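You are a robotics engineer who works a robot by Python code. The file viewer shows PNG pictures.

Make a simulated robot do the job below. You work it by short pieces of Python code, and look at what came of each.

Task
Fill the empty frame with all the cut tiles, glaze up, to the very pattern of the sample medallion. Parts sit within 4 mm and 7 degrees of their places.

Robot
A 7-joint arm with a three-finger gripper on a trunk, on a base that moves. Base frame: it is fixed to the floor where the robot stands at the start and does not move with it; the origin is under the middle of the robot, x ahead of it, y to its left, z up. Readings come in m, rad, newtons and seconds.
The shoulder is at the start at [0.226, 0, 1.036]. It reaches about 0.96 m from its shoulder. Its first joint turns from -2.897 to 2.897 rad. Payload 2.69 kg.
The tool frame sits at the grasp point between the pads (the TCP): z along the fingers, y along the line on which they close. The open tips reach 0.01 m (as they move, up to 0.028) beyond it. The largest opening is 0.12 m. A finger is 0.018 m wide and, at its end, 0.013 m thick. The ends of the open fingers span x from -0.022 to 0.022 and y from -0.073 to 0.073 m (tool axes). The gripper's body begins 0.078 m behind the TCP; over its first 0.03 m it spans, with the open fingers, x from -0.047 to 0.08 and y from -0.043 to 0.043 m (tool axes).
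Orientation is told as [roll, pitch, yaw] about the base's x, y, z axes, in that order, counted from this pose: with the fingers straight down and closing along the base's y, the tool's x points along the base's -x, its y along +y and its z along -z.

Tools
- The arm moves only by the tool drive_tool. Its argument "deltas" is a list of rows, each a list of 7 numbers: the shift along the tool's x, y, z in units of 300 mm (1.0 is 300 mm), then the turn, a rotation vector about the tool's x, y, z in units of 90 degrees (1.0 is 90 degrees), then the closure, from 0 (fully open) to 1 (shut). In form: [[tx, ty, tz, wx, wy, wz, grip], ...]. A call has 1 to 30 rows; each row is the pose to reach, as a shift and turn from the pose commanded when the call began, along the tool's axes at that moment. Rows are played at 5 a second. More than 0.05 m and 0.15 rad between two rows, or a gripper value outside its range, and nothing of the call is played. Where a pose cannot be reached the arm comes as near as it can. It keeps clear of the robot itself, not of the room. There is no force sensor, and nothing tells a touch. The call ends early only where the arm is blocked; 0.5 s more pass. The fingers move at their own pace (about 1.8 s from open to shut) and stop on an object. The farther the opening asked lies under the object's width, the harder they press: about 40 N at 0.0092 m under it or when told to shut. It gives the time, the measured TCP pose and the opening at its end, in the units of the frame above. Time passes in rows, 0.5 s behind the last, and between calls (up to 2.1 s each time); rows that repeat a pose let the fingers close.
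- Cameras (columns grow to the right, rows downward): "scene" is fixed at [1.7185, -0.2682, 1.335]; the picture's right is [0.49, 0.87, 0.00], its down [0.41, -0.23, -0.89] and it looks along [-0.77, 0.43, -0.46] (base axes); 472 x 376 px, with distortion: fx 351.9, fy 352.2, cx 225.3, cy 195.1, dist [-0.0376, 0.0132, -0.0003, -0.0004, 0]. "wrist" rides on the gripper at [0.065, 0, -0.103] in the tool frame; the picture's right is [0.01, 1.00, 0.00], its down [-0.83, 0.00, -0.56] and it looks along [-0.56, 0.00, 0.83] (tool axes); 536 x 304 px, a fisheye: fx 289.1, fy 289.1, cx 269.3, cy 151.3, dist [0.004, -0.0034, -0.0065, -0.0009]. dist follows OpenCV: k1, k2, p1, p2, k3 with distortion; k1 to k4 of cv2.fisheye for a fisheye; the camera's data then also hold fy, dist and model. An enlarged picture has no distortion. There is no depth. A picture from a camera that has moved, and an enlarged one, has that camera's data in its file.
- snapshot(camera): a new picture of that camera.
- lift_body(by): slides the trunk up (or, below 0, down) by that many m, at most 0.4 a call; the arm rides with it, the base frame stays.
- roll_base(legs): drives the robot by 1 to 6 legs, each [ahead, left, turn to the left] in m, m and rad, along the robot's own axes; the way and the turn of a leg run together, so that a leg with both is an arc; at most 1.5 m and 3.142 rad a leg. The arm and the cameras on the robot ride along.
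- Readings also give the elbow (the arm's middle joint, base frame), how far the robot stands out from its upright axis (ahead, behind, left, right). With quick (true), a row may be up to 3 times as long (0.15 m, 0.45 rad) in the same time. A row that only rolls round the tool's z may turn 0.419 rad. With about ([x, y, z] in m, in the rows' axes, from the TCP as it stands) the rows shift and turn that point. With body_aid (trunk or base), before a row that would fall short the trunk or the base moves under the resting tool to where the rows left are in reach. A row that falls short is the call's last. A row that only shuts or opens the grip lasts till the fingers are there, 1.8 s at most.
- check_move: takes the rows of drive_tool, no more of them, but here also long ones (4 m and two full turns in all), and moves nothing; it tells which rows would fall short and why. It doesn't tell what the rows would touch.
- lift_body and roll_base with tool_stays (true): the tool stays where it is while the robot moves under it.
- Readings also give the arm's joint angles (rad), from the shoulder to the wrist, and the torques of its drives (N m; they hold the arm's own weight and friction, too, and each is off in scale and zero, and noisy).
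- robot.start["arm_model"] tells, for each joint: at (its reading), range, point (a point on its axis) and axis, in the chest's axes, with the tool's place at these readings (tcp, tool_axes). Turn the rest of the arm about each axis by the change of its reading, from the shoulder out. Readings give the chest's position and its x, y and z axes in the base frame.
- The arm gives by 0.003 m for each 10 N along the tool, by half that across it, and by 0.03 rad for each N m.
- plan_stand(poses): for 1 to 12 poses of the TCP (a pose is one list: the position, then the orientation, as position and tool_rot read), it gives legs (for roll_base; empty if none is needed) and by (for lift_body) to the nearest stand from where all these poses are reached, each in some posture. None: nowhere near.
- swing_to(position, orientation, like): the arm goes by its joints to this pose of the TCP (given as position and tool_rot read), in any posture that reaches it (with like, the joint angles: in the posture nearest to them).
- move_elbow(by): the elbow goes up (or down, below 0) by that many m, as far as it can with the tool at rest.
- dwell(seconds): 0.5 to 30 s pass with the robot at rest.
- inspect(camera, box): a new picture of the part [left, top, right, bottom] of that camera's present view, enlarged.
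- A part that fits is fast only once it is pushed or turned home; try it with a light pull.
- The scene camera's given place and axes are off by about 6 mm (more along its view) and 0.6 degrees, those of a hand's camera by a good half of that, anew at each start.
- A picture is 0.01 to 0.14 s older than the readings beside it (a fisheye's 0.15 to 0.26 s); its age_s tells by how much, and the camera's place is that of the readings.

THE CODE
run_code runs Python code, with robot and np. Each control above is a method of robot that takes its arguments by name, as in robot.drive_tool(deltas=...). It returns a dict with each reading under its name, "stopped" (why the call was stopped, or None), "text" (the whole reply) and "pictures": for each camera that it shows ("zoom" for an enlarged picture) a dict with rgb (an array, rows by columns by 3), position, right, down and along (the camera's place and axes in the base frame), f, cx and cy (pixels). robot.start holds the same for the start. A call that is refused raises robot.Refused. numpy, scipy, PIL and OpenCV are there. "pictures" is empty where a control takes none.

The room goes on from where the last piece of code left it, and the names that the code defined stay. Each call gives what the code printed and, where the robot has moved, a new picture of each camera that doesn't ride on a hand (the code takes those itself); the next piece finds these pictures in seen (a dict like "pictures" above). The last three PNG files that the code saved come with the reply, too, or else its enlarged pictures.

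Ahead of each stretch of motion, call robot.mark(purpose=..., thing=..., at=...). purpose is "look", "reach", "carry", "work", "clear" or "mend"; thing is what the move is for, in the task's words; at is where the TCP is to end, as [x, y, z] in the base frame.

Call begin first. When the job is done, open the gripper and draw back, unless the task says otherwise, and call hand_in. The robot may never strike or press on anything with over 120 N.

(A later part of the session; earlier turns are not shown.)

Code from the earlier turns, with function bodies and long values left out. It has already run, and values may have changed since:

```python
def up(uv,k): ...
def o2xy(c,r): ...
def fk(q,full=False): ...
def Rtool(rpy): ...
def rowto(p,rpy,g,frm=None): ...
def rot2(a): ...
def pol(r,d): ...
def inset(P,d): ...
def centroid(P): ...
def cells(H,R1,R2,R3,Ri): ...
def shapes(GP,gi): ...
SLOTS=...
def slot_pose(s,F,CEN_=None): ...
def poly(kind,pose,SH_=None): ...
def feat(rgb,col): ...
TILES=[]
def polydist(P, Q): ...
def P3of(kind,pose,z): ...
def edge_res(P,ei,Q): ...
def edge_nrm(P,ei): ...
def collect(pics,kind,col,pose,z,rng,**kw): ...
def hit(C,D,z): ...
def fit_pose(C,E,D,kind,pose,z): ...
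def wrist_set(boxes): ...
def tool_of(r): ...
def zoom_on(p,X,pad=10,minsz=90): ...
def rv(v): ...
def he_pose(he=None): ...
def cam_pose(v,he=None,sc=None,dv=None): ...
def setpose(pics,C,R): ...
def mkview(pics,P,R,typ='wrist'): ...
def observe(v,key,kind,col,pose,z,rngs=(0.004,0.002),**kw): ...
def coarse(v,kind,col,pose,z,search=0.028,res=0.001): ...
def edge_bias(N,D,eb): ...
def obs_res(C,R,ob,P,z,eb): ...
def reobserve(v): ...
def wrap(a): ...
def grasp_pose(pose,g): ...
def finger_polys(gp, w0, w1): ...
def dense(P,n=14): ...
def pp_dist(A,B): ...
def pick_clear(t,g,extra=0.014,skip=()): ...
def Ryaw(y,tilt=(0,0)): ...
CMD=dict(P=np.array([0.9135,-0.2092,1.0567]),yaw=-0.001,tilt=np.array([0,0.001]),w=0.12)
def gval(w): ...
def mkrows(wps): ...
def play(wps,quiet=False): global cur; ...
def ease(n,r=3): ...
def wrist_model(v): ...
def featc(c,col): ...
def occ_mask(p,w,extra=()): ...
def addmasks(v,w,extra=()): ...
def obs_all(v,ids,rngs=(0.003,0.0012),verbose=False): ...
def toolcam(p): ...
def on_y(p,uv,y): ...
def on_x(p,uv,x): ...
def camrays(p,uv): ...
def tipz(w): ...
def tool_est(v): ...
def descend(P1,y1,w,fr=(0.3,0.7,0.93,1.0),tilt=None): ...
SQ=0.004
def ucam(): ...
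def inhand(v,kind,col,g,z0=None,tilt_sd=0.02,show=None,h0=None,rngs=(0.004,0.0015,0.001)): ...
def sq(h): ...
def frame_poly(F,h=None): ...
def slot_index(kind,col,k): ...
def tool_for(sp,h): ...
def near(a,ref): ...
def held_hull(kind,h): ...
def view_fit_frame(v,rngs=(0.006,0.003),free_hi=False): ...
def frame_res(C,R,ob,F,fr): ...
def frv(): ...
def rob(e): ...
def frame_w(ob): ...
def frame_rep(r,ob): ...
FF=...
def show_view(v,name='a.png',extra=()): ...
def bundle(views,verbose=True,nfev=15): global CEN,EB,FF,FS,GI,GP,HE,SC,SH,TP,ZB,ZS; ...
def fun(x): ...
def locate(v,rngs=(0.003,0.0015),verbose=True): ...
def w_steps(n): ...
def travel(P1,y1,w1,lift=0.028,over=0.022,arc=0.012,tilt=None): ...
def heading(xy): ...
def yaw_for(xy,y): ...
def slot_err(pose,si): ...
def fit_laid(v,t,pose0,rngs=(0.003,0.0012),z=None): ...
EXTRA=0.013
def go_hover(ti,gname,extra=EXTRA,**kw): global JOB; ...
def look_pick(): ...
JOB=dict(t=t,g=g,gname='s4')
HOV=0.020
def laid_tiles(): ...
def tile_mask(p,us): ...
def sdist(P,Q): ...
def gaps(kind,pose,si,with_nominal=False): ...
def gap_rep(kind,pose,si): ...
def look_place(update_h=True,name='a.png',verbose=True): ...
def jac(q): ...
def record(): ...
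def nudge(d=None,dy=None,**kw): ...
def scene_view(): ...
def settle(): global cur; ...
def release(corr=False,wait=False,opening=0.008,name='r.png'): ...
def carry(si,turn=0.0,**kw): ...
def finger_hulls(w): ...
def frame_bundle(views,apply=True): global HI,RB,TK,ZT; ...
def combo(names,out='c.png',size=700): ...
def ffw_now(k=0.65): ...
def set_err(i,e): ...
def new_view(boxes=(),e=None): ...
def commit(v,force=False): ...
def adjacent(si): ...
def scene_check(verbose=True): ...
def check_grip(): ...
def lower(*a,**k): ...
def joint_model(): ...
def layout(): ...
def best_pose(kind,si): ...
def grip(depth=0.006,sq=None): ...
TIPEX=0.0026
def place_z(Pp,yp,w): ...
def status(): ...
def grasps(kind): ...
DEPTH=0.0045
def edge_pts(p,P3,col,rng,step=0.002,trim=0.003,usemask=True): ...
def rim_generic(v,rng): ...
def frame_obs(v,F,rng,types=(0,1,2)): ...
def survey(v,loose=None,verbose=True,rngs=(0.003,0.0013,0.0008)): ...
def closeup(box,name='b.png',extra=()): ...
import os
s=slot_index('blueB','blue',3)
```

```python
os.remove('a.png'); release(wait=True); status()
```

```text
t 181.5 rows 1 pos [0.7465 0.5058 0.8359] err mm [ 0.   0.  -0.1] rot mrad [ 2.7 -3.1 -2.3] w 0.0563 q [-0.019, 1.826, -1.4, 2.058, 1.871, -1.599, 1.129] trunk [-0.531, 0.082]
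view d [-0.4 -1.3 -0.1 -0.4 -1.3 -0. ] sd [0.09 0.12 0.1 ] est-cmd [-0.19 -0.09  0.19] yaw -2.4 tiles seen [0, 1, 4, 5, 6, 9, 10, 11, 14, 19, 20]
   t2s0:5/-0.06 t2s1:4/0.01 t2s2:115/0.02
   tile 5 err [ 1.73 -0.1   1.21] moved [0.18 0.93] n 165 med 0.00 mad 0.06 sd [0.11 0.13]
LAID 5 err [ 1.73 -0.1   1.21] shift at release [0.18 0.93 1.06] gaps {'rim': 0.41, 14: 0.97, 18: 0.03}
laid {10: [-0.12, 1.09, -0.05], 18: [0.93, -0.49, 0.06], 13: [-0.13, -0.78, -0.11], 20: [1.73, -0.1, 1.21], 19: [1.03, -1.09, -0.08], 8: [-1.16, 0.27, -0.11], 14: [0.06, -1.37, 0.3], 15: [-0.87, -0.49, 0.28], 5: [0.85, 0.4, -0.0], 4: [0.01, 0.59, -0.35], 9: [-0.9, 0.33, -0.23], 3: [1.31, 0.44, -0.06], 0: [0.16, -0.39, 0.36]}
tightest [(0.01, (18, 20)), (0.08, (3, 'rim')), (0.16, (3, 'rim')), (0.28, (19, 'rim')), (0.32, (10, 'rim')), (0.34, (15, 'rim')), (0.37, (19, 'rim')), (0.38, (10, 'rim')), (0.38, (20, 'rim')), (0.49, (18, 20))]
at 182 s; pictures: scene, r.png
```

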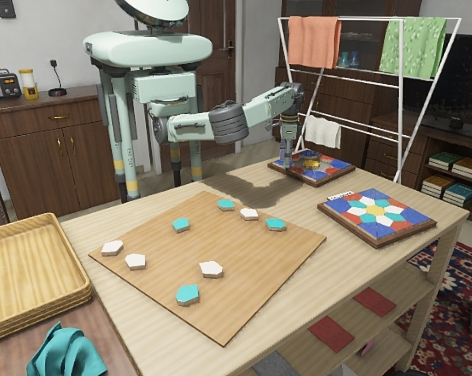

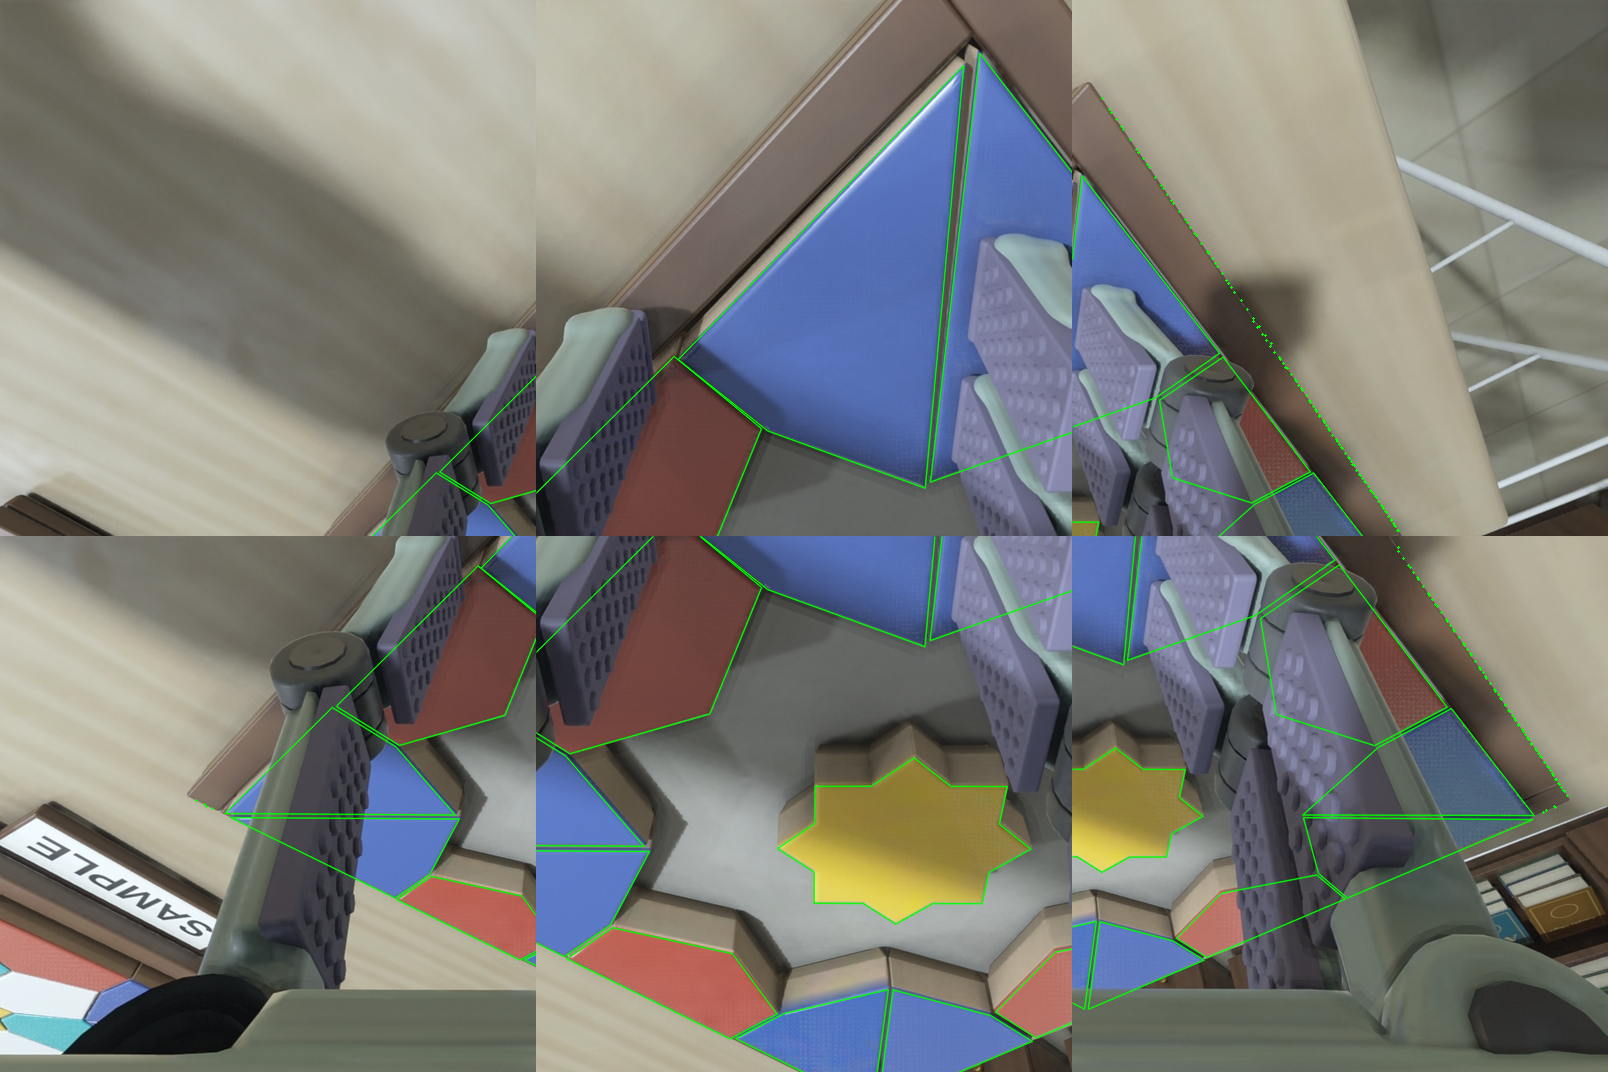

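```python
print(HOV,SQ,EXTRA,DEPTH,TIPEX)
for i,sl in enumerate(SLOTS):
    if sl[0]=='petal':
        sp=best_pose('petal',i); print(i,sl[:2],np.round(slot_pose(sl,FF)*[1,1,57.3],4),'aim',np.round(slot_err(sp,i),2),gap_rep('petal',sp,i))
print(np.round(poly('petal',np.zeros(3))*1e3,1))
```

```text
0.02 0.004 0.013 0.0045 0.0026
1 ('petal', 'teal') [ 0.8274  0.6324 10.517 ] aim [ 0.63  0.38 -0.17] {0: 1.74, 3: 1.77, 4: 1.24, 10: 2.64}
2 ('petal', 'white') [ 0.7925  0.6563 55.5203] aim [-0.09  0.38  0.01] {0: 1.66, 4: 1.91, 8: 1.52, 10: 1.42}
6 ('petal', 'teal') [  0.751    0.6486 100.5237] aim [-0.55  0.01  0.05] {0: 1.7, 8: 1.19, 9: 1.62, 15: 2.08}
7 ('petal', 'white') [  0.727    0.6138 145.527 ] aim [-0.31 -0.43 -0.02] {0: 1.54, 9: 2.66, 13: 1.15, 15: 1.34}
11 ('petal', 'teal') [  0.7347   0.5722 190.5303] aim [-0.11 -0.95  0.16] {0: 1.58, 13: 1.26, 14: 1.44, 20: 1.13}
12 ('petal', 'white') [  0.7696   0.5483 235.5336] aim [ 1.03 -0.57  0.77] {0: 0.85, 14: 2.82, 18: 0.82, 20: 0.6}
16 ('petal', 'teal') [  0.8111   0.556  280.5369] aim [ 1.17 -0.48  0.17] {0: 1.42, 5: 1.67, 18: 1.29, 19: 1.22}
17 ('petal', 'white') [  0.8351   0.5908 325.5402] aim [0.94 0.3  0.14] {0: 1.39, 3: 1.53, 5: 1.06, 19: 3.18}
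[[-26.3 -10.9]
 [-16.7 -20.5]
 [ 14.7 -20.5]
 [ 29.6  12.2]
 [ -4.1  24.9]
 [-26.3   2.7]]
at 182 s; pictures: none, as the robot has not moved
```

```python
from functools import lru_cache
PET=[t['id'] for t in TILES if t['kind']=='petal' and t.get('slot') is None]; PS=[i for i,s in enumerate(SLOTS) if s[0]=='petal']
G=grasps('petal'); print({k:(np.round(v[0]*1e3,1),round(np.degrees(v[1]),1),round(v[2],4)) for k,v in G.items()})
PK={};PL={}
for gn in ('r0','r1'):
    for i in PET:
        gp=grasp_pose(TILES[i]['pose'],G[gn]); y=yaw_for(gp,gp[2]); PK[i,gn]=(y,heading(gp)-y,gp[:2])
    for s in PS:
        gp=grasp_pose(slot_pose(SLOTS[s],FF),G[gn]); y=yaw_for(gp,gp[2]); PL[s,gn]=(y,heading(gp)-y,gp[:2])
print({k:(round(np.degrees(v[0])),round(v[1],2)) for k,v in PK.items()}); print({k:(round(np.degrees(v[0])),round(v[1],2)) for k,v in PL.items()})
ring=[1,2,6,7,11,12,16,17]
@lru_cache(None)
def dp(tl,sl,y):
    if not tl: return 0,()
    best=(1e9,())
    done=[s for s in ring if s not in sl]
    for s in sl:
        k=ring.index(s)
        if not done and s!=12: continue
        if done and ring[k-1] not in done and ring[(k+1)%8] not in done: continue
        if len(sl)>1 and set(sl)-{s} and not ({1,2}&(set(sl)-{s})): continue
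        for i in tl:
            if TILES[i]['col']!=SLOTS[s][1]: continue
            for gn in ('r0','r1'):
                a,qa,_=PK[i,gn]; b,qb,_=PL[s,gn]
                if abs(qa)>2.6 or abs(qb)>2.6: continue
                c=(a-y)**2+(b-a)**2
                r=dp(tuple(x for x in tl if x!=i),tuple(x for x in sl if x!=s),b)
                if c+r[0]<best[0]: best=(c+r[0],((i,gn,s,round(np.degrees(a)),round(np.degrees(b))),)+r[1])
    return best
PLAN=dp(tuple(PET),tuple(PS),CMD['yaw']); print(PLAN)
for i in PET: print(i,TILES[i]['col'],np.round(TILES[i]['pose'],4))
```

```text
{'r0': (array([-2.1,  2.2]), np.float64(-90.0), np.float64(0.0454)), 'r1': (array([ 0. , -3.1]), np.float64(135.0), np.float64(0.0454))}
{(2, 'r0'): (-88, np.float64(1.69)), (3, 'r0'): (10, np.float64(0.27)), (8, 'r0'): (6, np.float64(0.96)), (12, 'r0'): (186, np.float64(-2.98)), (13, 'r0'): (180, np.float64(-1.95)), (15, 'r0'): (115, np.float64(-1.24)), (17, 'r0'): (88, np.float64(-1.33)), (18, 'r0'): (183, np.float64(-1.91)), (2, 'r1'): (137, np.float64(-2.25)), (3, 'r1'): (-125, np.float64(2.64)), (8, 'r1'): (231, np.float64(-2.96)), (12, 'r1'): (51, np.float64(-0.64)), (13, 'r1'): (45, np.float64(0.39)), (15, 'r1'): (-20, np.float64(1.11)), (17, 'r1'): (-47, np.float64(1.02)), (18, 'r1'): (48, np.float64(0.43))}
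{(1, 'r0'): (191, np.float64(-1.49)), (2, 'r0'): (236, np.float64(-2.21)), (6, 'r0'): (281, np.float64(-2.88)), (7, 'r0'): (-34, np.float64(2.71)), (11, 'r0'): (11, np.float64(1.94)), (12, 'r0'): (56, np.float64(1.07)), (16, 'r0'): (101, np.float64(0.17)), (17, 'r0'): (146, np.float64(-0.69)), (1, 'r1'): (56, np.float64(0.86)), (2, 'r1'): (101, np.float64(0.13)), (6, 'r1'): (146, np.float64(-0.54)), (7, 'r1'): (191, np.float64(-1.23)), (11, 'r1'): (236, np.float64(-1.98)), (12, 'r1'): (281, np.float64(-2.84)), (16, 'r1'): (-34, np.float64(2.54)), (17, 'r1'): (11, np.float64(1.67))}
(np.float64(12.031663951172902), ((3, 'r0', 12, 10, 56), (8, 'r0', 11, 6, 11), (15, 'r1', 16, -20, -34), (17, 'r1', 17, -47, 11), (18, 'r1', 1, 48, 56), (12, 'r1', 7, 51, 191), (2, 'r1', 6, 137, 146), (13, 'r0', 2, 180, 236)))
2 teal [ 1.1873 -0.0813  1.6003]
3 white [ 1.1385 -0.0025 -2.972 ]
8 teal [ 1.0551  0.2377 -3.0331]
12 white [ 1.0267 -0.1465  0.1009]
13 white [0.9724 0.2035 0.0079]
15 teal [ 0.9295  0.0087 -1.1418]
17 white [ 0.9454 -0.183  -1.6047]
18 teal [0.893  0.1704 0.0437]
at 182 s; pictures: none, as the robot has not moved
```

```python
os.remove('r.png'); BOXH=[170,35,370,235]
go_hover(3,'r0')
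```

```text
tile 3 white clear (0.018904934807028883, 2) yaw 56 -> 10 q7 0.27
t 186.4 rows 20 pos [ 1.142  -0.0049  0.8505] err mm [ 1.1 -0.6 -1. ] rot mrad [ 2.1 -0.6  4.4] w 0.0575 q [0.885, 1.738, -1.435, 1.278, 1.695, -1.749, 0.241] trunk [-0.531, 0.082]
seen [2, 3] view d [ 0.7 -1.1  0.2 -1.2 -0.6 -0. ] est-cmd [ 1.7 -1.7 -0.8] tile d [-0.2  0.2  0. ] n [ 5 13 15 15 14  8] mad 0.016 | to go [ -1.9   1.9 -25.2] -0.25 deg
at 186 s; pictures: scene, p.png
```

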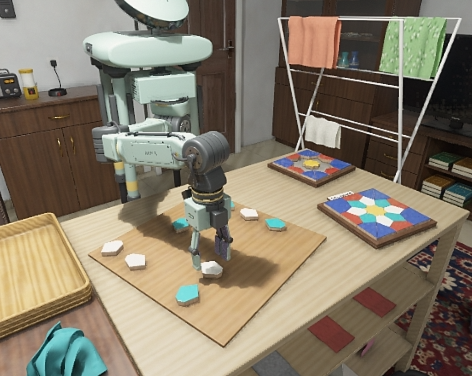

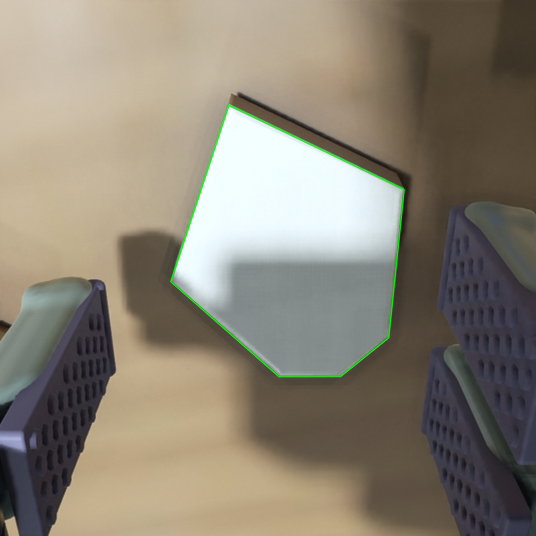

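```python
grip(depth=0.0047); os.remove('p.png')
```

```text
t 188.0 rows 5 pos [ 1.1408 -0.0007  0.8254] err mm [1.8 1.7 0.3] rot mrad [-0.7 -2.1 -2.2] w 0.0457 q [0.897, 1.7, -1.449, 1.319, 1.667, -1.719, 0.272] trunk [-0.531, 0.082]
width expected 0.0454
in hand: off mm [-0.29 -0.33] turn deg 0.84 depth 5.23 tilt mrad [ 0.6 -2. ] n [10 28 32 32 28 10] mad 0.034 sd [0.06 0.03 2.01 0.13 2.51 2.63]
at 188 s; pictures: scene, h.png
```

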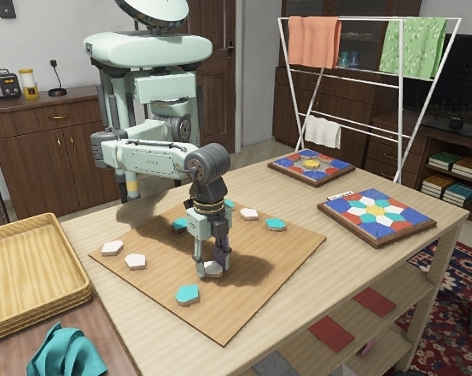

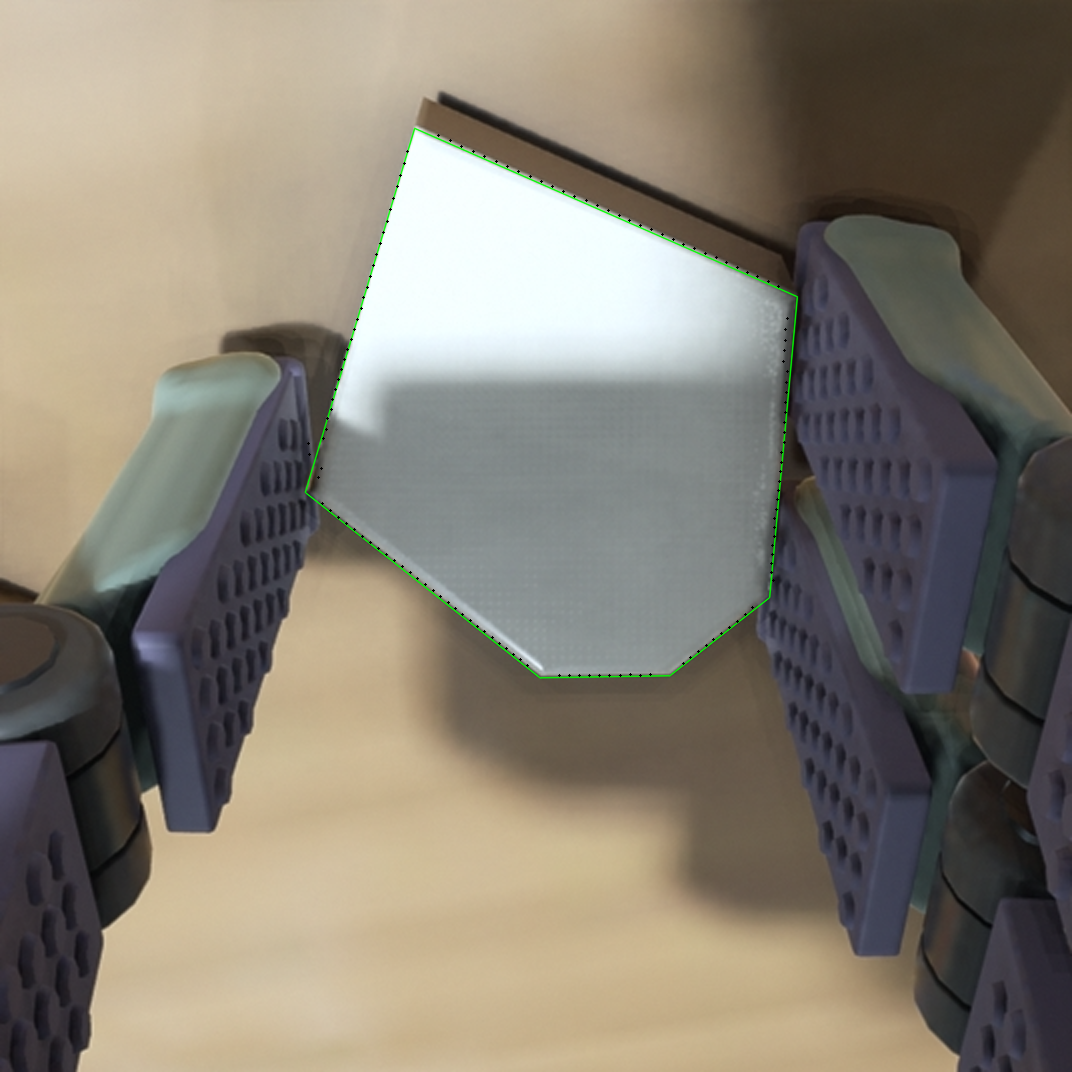

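```python
check_grip(); OFF=np.array([0,0.0005,0.0005]); carry(12)
```

```text
slot 12 ('petal', 'white') aim [ 1.03 -0.57  0.77] {0: 0.85, 14: 2.82, 18: 0.82, 20: 0.6} yaw 9 -> 55 q7 1.07 (np.float64(0.8356965051021609), 'tiles')
t 192.3 rows 20 pos [0.7731 0.5473 0.8455] err mm [-0.5 -1.1 -0.6] rot mrad [-1.1 -1.6  1.2] w 0.0457 q [-0.105, 1.883, -1.463, 1.871, 1.899, -1.581, 1.023] trunk [-0.531, 0.082]
in hand: off mm [-0.31 -0.41] turn deg 0.90 depth 5.24 tilt mrad [ 0.8 -3. ] n [10 28 32 32 28 10] mad 0.033 sd [0.06 0.03 2.03 0.12 2.58 2.56]
view d [-0.6 -0.6  0.6 -1.1 -1.9 -0.9] sd [0.08 0.06 0.06] est-cmd [-0.57 -0.05  0.76] yaw 0.3 tiles seen [0, 1, 4, 5, 6, 9, 10, 11, 14, 16, 19, 20]
   t2s0:70/-0.04 t2s1:5/0.06 t2s2:72/-0.00 t2s3:58/-0.05
   tile 1 err [ 1.11 -0.65  0.26] moved [ 0.21 -0.13] n 73 med 0.20 mad 0.24 sd [0.13 0.08]
   tile 16 err [-0.9  -0.08  0.17] moved [ 0.08 -0.41] n 8 med -0.06 mad 0.06 sd [0.2  0.13]
aim [ 1.03 -0.65  0.85] now [ 0.46 -1.11  0.82] gaps now {0: 1.57, 14: 2.22, 18: 0.71, 20: -0.11} bottom over floor 20.3 | to go [  0.48   0.55 -11.23] 0.03 deg tiles
at 193 s; pictures: scene, a.png
```

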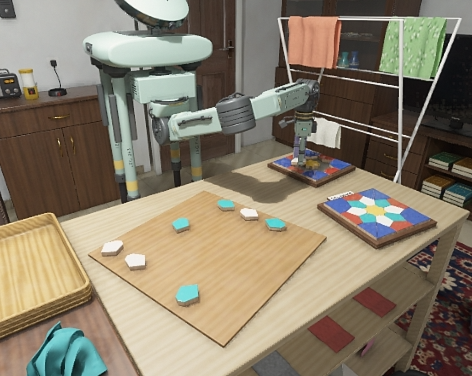

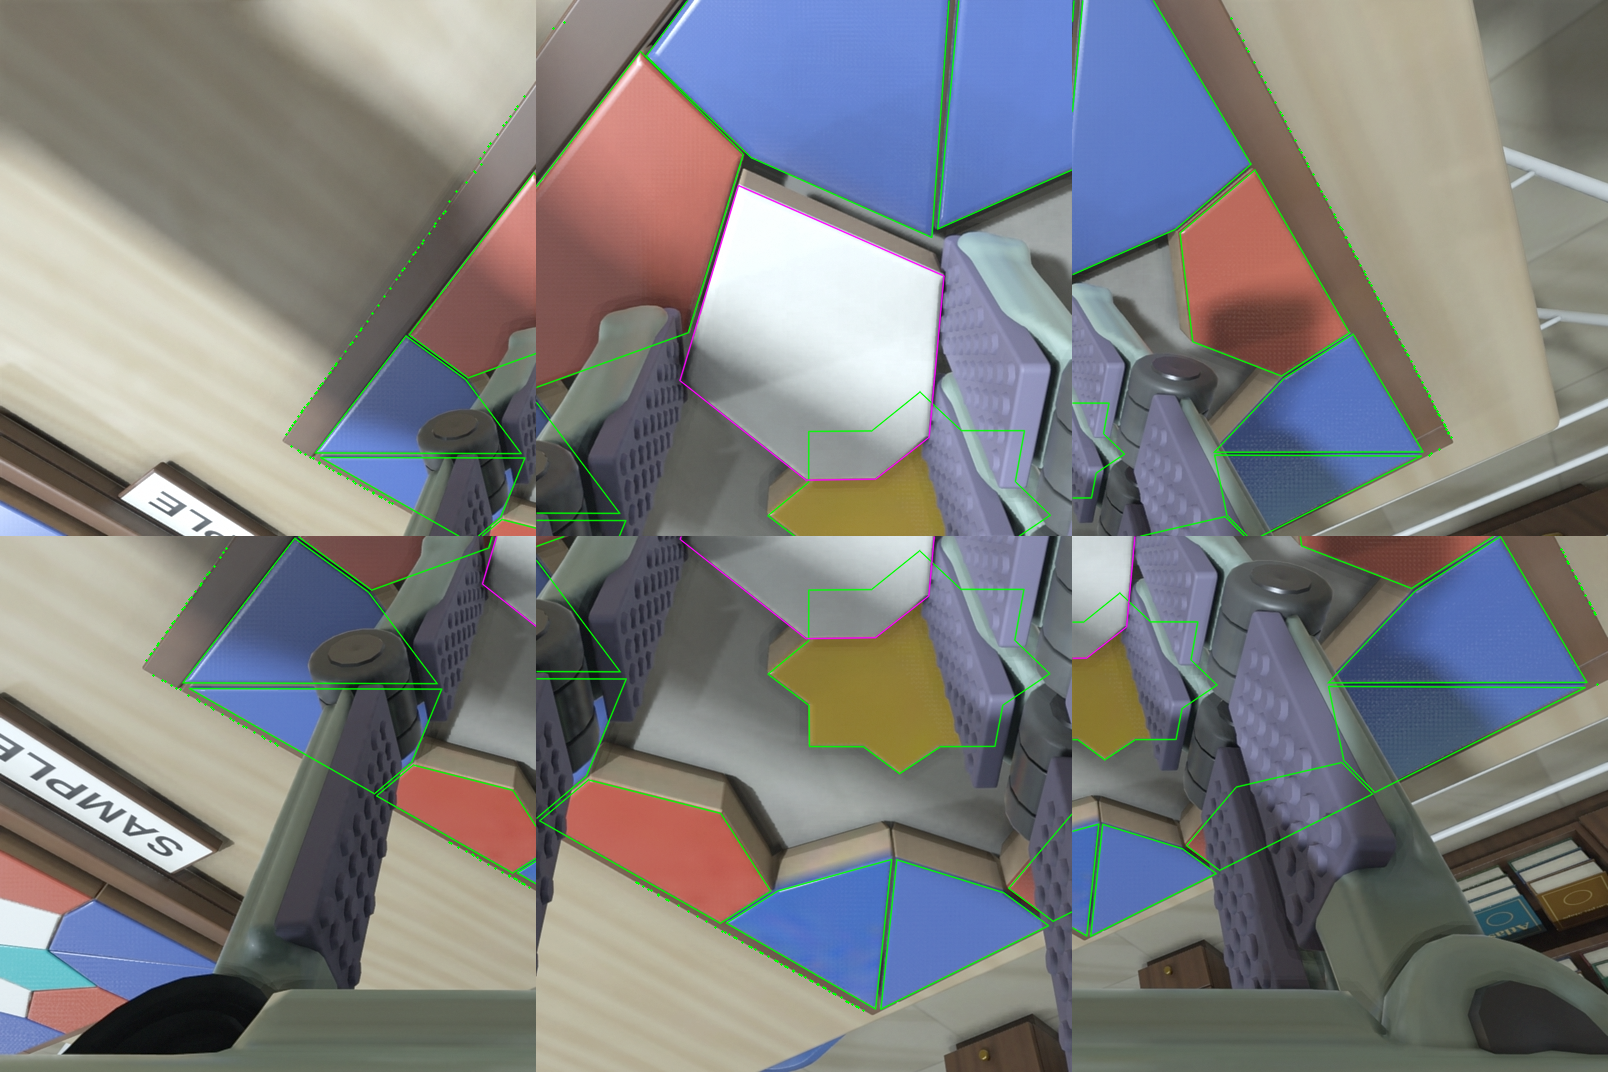

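```python
lower(dz=0.0002,ffw=np.array([0.0,0.0002,0]))
```

```text
t 194.0 rows 4 pos [0.7741 0.55   0.8353] err mm [0.  1.3 0.2] rot mrad [-1.1 -1.6  0.7] w 0.0457 q [-0.105, 1.866, -1.478, 1.878, 1.878, -1.569, 1.026] trunk [-0.531, 0.082]
in hand: off mm [-0.32 -0.42] turn deg 0.90 depth 5.27 tilt mrad [ 0.5 -2.5] n [10 28 32 32 28 10] mad 0.032 sd [0.06 0.03 2.04 0.13 2.61 2.59]
view d [-0.5 -1.4  0.3 -1.1 -1.4 -1. ] sd [0.08 0.06 0.06] est-cmd [-0.22  0.34  0.87] yaw -0.3 tiles seen [0, 1, 4, 5, 6, 9, 10, 11, 14, 16, 19, 20]
   t2s0:35/0.01 t2s1:2/0.05 t2s2:62/0.02 t2s3:58/0.01
   tile 1 err [ 1.5  -0.87  0.43] moved [ 0.52 -0.21] n 69 med 0.04 mad 0.04 sd [0.14 0.08]
   tile 20 err [ 0.39 -0.14  0.78] moved [0.23 0.33] n 35 med 0.02 mad 0.04 sd [0.09 0.11]
aim [ 1.14 -0.67  0.89] now [ 1.42 -0.55  0.83] gaps now {0: 0.8, 14: 3.17, 18: 1.11, 20: 0.97} bottom over floor 9.4 | to go [-0.25 -0.17 -0.31] 0.07 deg tiles
dq [ -2. -15. -15.   7. -21.  10.   3.] de [ 0.36  0.39  0.11 -0.01  0.44 -0.59]
at 195 s; pictures: scene, a.png
```

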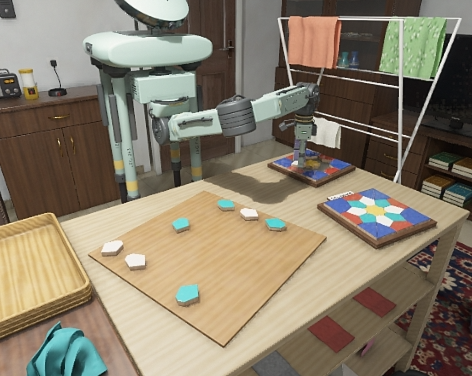

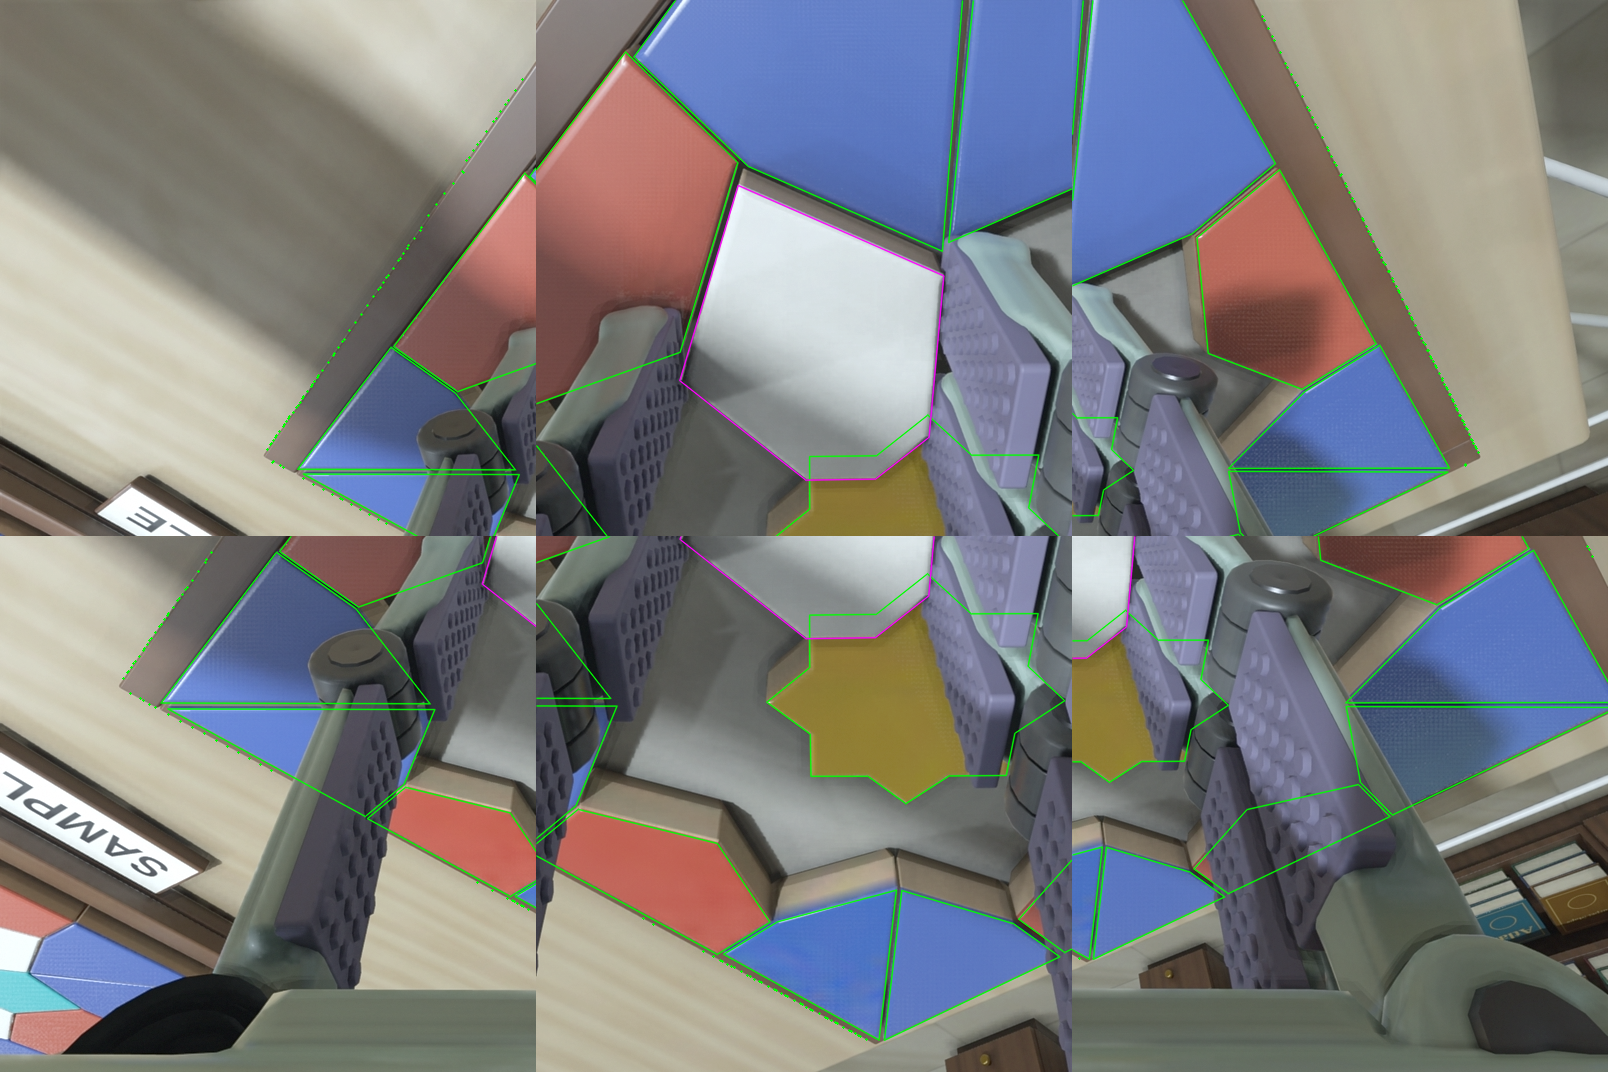

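```python
os.remove('a.png'); release(wait=True); status()
```

```text
t 195.1 rows 1 pos [0.7743 0.5499 0.8354] err mm [0.2 1.2 0.3] rot mrad [-1.1 -1.6  0.7] w 0.0528 q [-0.105, 1.868, -1.478, 1.878, 1.878, -1.571, 1.026] trunk [-0.531, 0.082]
view d [-0.5 -1.4  0.3 -1.1 -1.5 -1. ] sd [0.08 0.06 0.06] est-cmd [-0.23  0.33  0.85] yaw -0.2 tiles seen [0, 1, 3, 4, 5, 6, 9, 10, 11, 14, 16, 19, 20]
   t2s0:35/0.00 t2s1:2/0.04 t2s2:62/0.01 t2s3:58/0.01
   tile 3 err [1.98 0.33 1.49] moved [0.4  0.96] n 115 med 0.11 mad 0.11 sd [0.1  0.11]
   tile 20 err [0.86 0.3  1.55] moved [0.5  0.68] n 71 med 0.01 mad 0.08 sd [0.1  0.11]
LAID 3 err [1.98 0.33 1.49] shift at release [0.4  0.96 0.66] gaps {0: 0.36, 14: 3.79, 18: 1.56, 20: 1.92}
laid {10: [-0.05, 1.03, -0.06], 18: [1.37, -0.79, 0.39], 12: [1.98, 0.33, 1.49], 13: [-0.09, -0.71, -0.11], 20: [1.79, -0.13, 1.27], 19: [0.89, -1.03, -0.03], 8: [-1.16, 0.27, -0.11], 14: [0.11, -1.38, 0.34], 15: [-0.79, -0.56, 0.29], 5: [0.91, 0.5, 0.02], 4: [0.05, 0.57, -0.28], 9: [-0.9, 0.13, 0.0], 3: [1.3, 0.41, 0.02], 0: [0.56, 0.01, 1.05]}
tightest [(0.11, (3, 'rim')), (0.14, (3, 'rim')), (0.3, (20, 'rim')), (0.35, (0, 12)), (0.38, (10, 'rim')), (0.38, (19, 'rim')), (0.41, (18, 'rim')), (0.41, (15, 'rim')), (0.42, (19, 'rim')), (0.43, (0, 12))]
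at 196 s; pictures: scene, r.png
```

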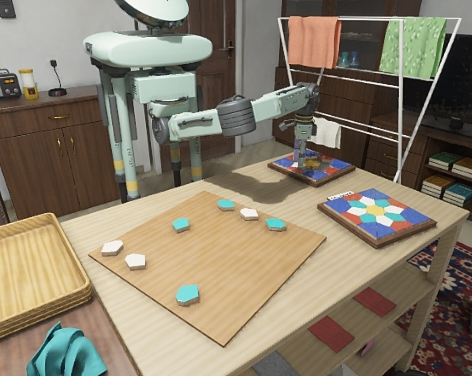

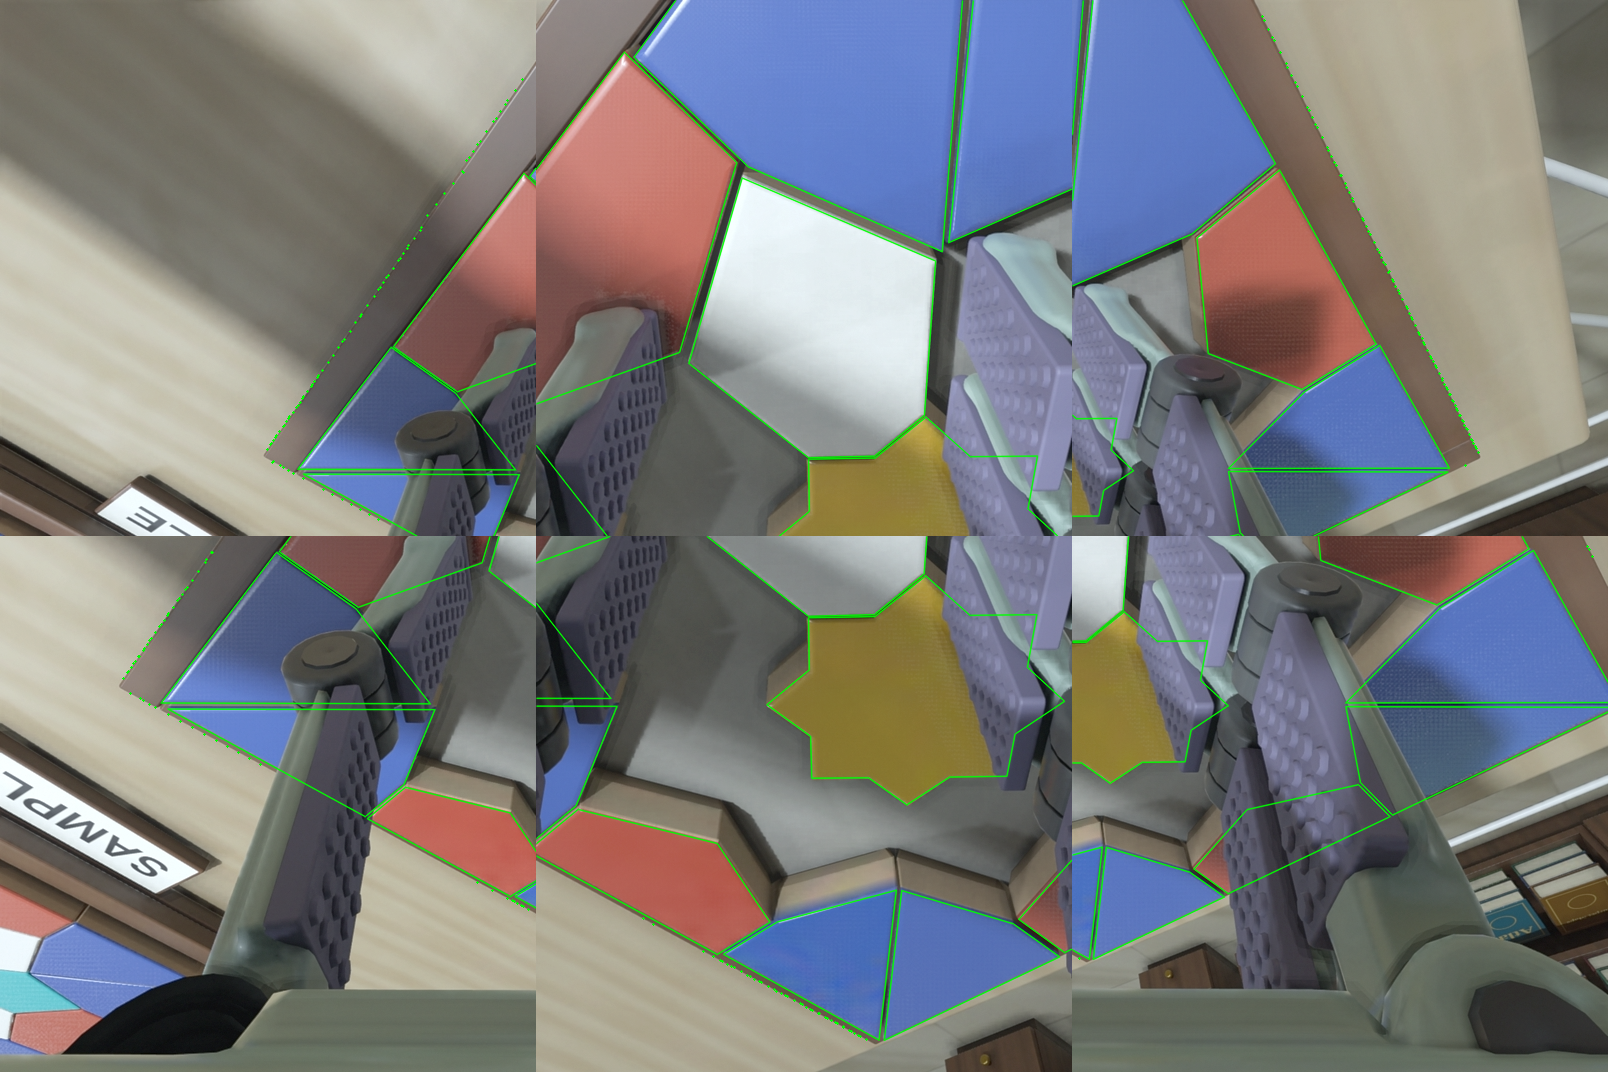

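```python
def room():
    x,gg,who=layout(); used={u['slot'] for u in laid_tiles()}
    for s in ring:
        if s in used: continue
        d={}
        for g_,w_ in zip(gg,who):
            if s in w_:
                o=w_[0] if w_[1]==s else w_[1]; d[o]=min(d.get(o,9),round(float(g_),2))
        print(s,SLOTS[s][1],'aim',np.round(x[s],2),d)
room()
```

```text
1 teal aim [ 0.81  0.52 -0.22] {0: 1.31, 17: 1.17, 3: 1.61, 4: 1.06, 2: 1.8}
2 white aim [-0.    0.62  0.01] {0: 1.39, 1: 1.8, 10: 1.28, 8: 1.32, 6: 1.72}
6 teal aim [-0.53  0.08  0.12] {0: 1.5, 2: 1.72, 8: 1.1, 9: 1.54, 7: 1.34}
7 white aim [-0.18 -0.46  0.04] {0: 1.52, 6: 1.34, 15: 1.34, 13: 1.17, 11: 1.55}
11 teal aim [ 0.08 -0.86  0.27] {0: 1.75, 7: 1.55, 13: 1.36, 14: 1.58, 12: 1.37}
16 teal aim [ 1.62 -0.14  0.3 ] {0: 1.62, 12: 0.55, 18: 1.86, 19: 0.72, 17: 1.3}
17 white aim [1.18 0.49 0.08] {0: 1.4, 1: 1.17, 3: 1.28, 5: 1.12, 16: 1.3}
at 196 s; pictures: none, as the robot has not moved
```

```python
def replan(first=None,last=(1,2,6)):
    tl0=tuple(t['id'] for t in TILES if t['kind']=='petal' and t.get('slot') is None); used={u['slot'] for u in laid_tiles()}; sl0=tuple(s for s in ring if s not in used)
    @lru_cache(None)
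    def dp(tl,sl,y):
        if not tl: return 0,()
        best=(1e9,()); done=[s for s in ring if s not in sl]
        for s in sl:
            k=ring.index(s)
            if first and sl==sl0 and s!=first: continue
            if ring[k-1] not in done and ring[(k+1)%8] not in done: continue
            if len(sl)==1 and s not in last: continue
            for i in tl:
                if TILES[i]['col']!=SLOTS[s][1]: continue
                for gn in ('r0','r1'):
                    a,qa,_=PK[i,gn]; b,qb,_=PL[s,gn]
                    if abs(qa)>2.6 or abs(qb)>2.6: continue
                    r=dp(tuple(x for x in tl if x!=i),tuple(x for x in sl if x!=s),b); c=(a-y)**2+(b-a)**2+r[0]
                    if c<best[0]: best=(c,((i,gn,s,round(np.degrees(a)),round(np.degrees(b))),)+r[1])
        return best
    return dp(tl0,sl0,CMD['yaw'])
PLAN=replan(16); print(PLAN)
os.remove('r.png'); i,gn,s=PLAN[1][0][:3]; go_hover(i,gn)
```

```text
(np.float64(11.471955730748064), ((15, 'r1', 16, -20, -34), (17, 'r1', 17, -47, 11), (8, 'r0', 11, 6, 11), (18, 'r1', 1, 48, 56), (12, 'r1', 7, 51, 191), (2, 'r1', 6, 137, 146), (13, 'r0', 2, 180, 236)))
tile 15 teal clear (1, None) yaw 55 -> -20 q7 1.11
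t 199.7 rows 18 pos [0.9265 0.0072 0.8501] err mm [-0.3 -0.2 -1.4] rot mrad [ 0.9 -0.3 -1.6] w 0.0583 q [1.421, 1.758, -1.302, 2.11, 1.871, -1.7, 1.093] trunk [-0.531, 0.082]
seen [15] view d [ 0.1 -0.5  0.8  0.1 -0.3  0.1] est-cmd [-0.2 -0.7 -0.6] tile d [ -0.    0.2 -10.9] n [ 4 13 21 27 13  4] mad 0.032 | to go [  0.2   1.  -25.4] -0.54 deg
at 200 s; pictures: scene, p.png
```

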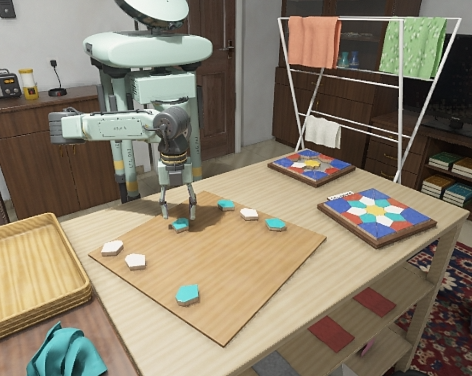

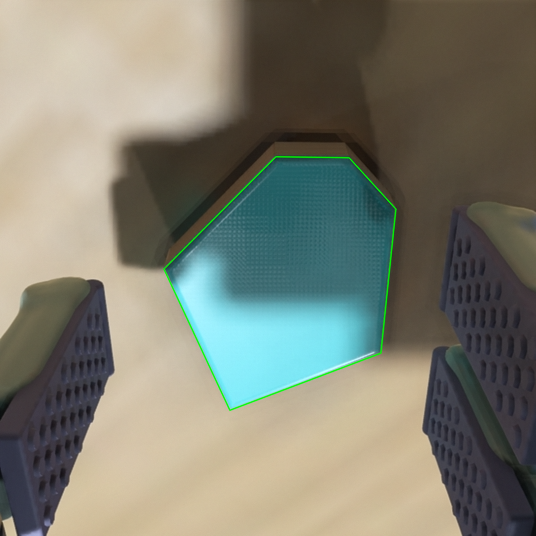

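```python
BOXH=[170,50,370,250]; grip(depth=0.0047); os.remove('p.png')
```

```text
t 201.5 rows 5 pos [0.9288 0.0073 0.8252] err mm [ 1.9 -1.1  0.1] rot mrad [ 4.1 -0.5 -2.1] w 0.0455 q [1.417, 1.721, -1.353, 2.131, 1.817, -1.67, 1.108] trunk [-0.531, 0.082]
width expected 0.0454
in hand: off mm [-1.75 -0.13] turn deg 0.42 depth 5.66 tilt mrad [-1.5 -0.3] n [10 28 32 24 28 10] mad 0.037 sd [0.07 0.03 2.1  0.13 2.69 2.5 ]
at 202 s; pictures: scene, h.png
```

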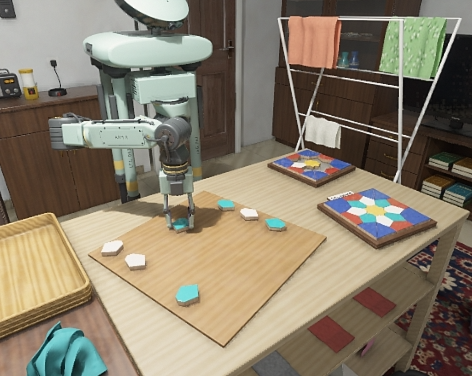

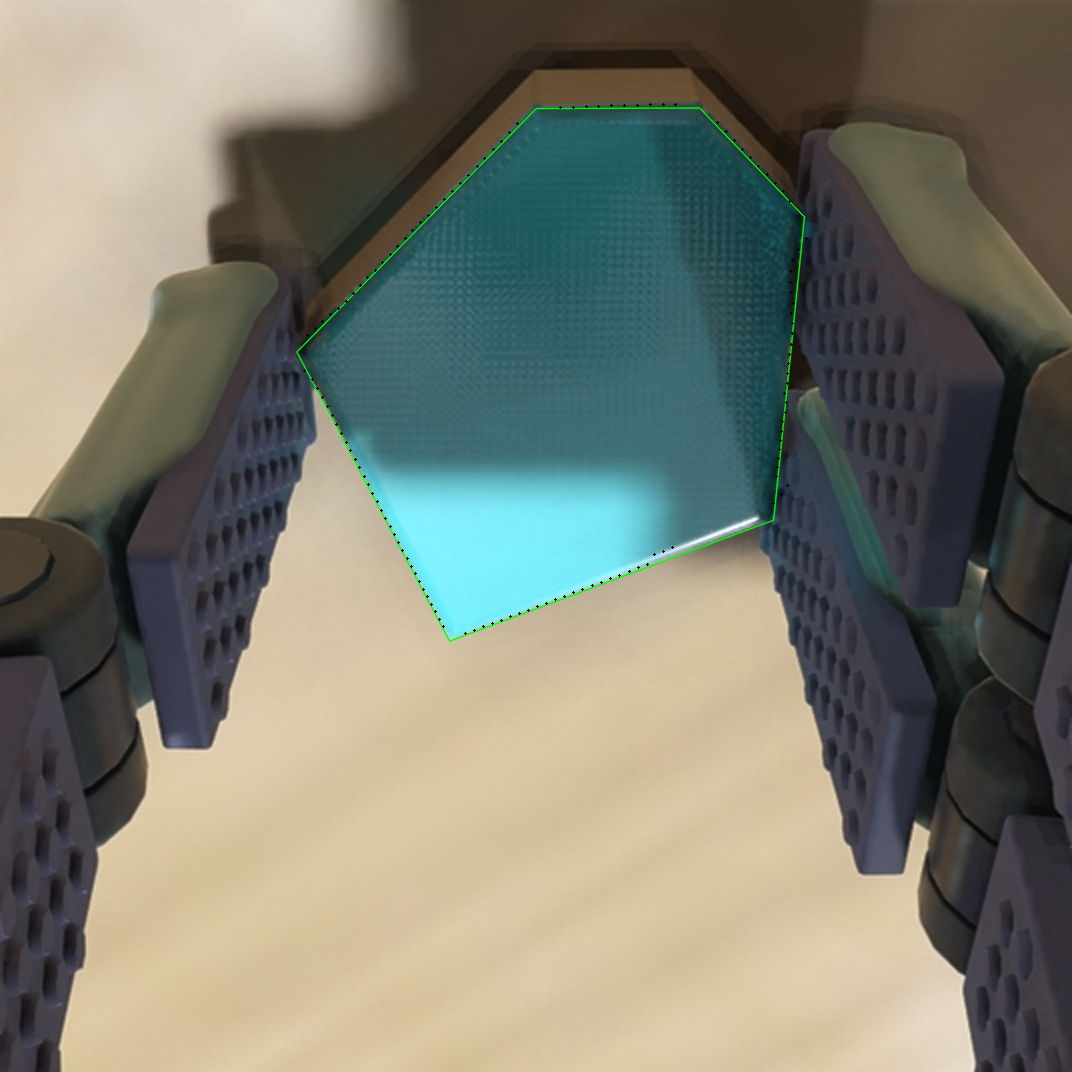

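```python
check_grip(); OFF=np.array([0,0.0005,0.0005]); carry(16)
```

```text
slot 16 ('petal', 'teal') aim [ 1.62 -0.14  0.3 ] {0: 1.63, 5: 1.2, 12: 0.56, 18: 1.86, 19: 0.72} yaw -21 -> -35 q7 2.54 (np.float64(0.8356965051021609), 'tiles')
t 205.4 rows 18 pos [0.8111 0.5546 0.8453] err mm [-0.2  0.4 -0.4] rot mrad [ 0.8 -4.2  4. ] w 0.0455 q [-0.089, 1.888, -1.494, 1.785, 1.894, -1.578, 2.485] trunk [-0.531, 0.082]
in hand: off mm [-1.55 -0.22] turn deg 0.38 depth 5.51 tilt mrad [-2.8 -1.3] n [10 28 32 27 27 10] mad 0.059 sd [0.07 0.03 2.04 0.13 2.78 2.53]
view d [-0.7 -0.7  0.2 -2.1 -0.4  0.6] sd [0.08 0.08 0.05] est-cmd [-0.62  0.59  0.4 ] yaw 4.5 tiles seen [0, 1, 3, 5, 6, 9, 11, 14, 19, 20]
   t2s0:68/0.00 t2s2:13/0.00 t2s3:55/-0.05
   tile 20 err [0.7  0.42 1.36] moved [0.06 0.43] n 40 med 0.04 mad 0.08 sd [0.09 0.08]
aim [ 1.59 -0.08  0.25] now [ 1.14 -0.06  0.54] gaps now {0: 1.32, 5: 1.7, 12: 0.22, 18: 1.91, 19: 1.07} bottom over floor 19.8 | to go [  0.43   0.07 -10.44] -0.29 deg tiles
at 206 s; pictures: scene, a.png
```

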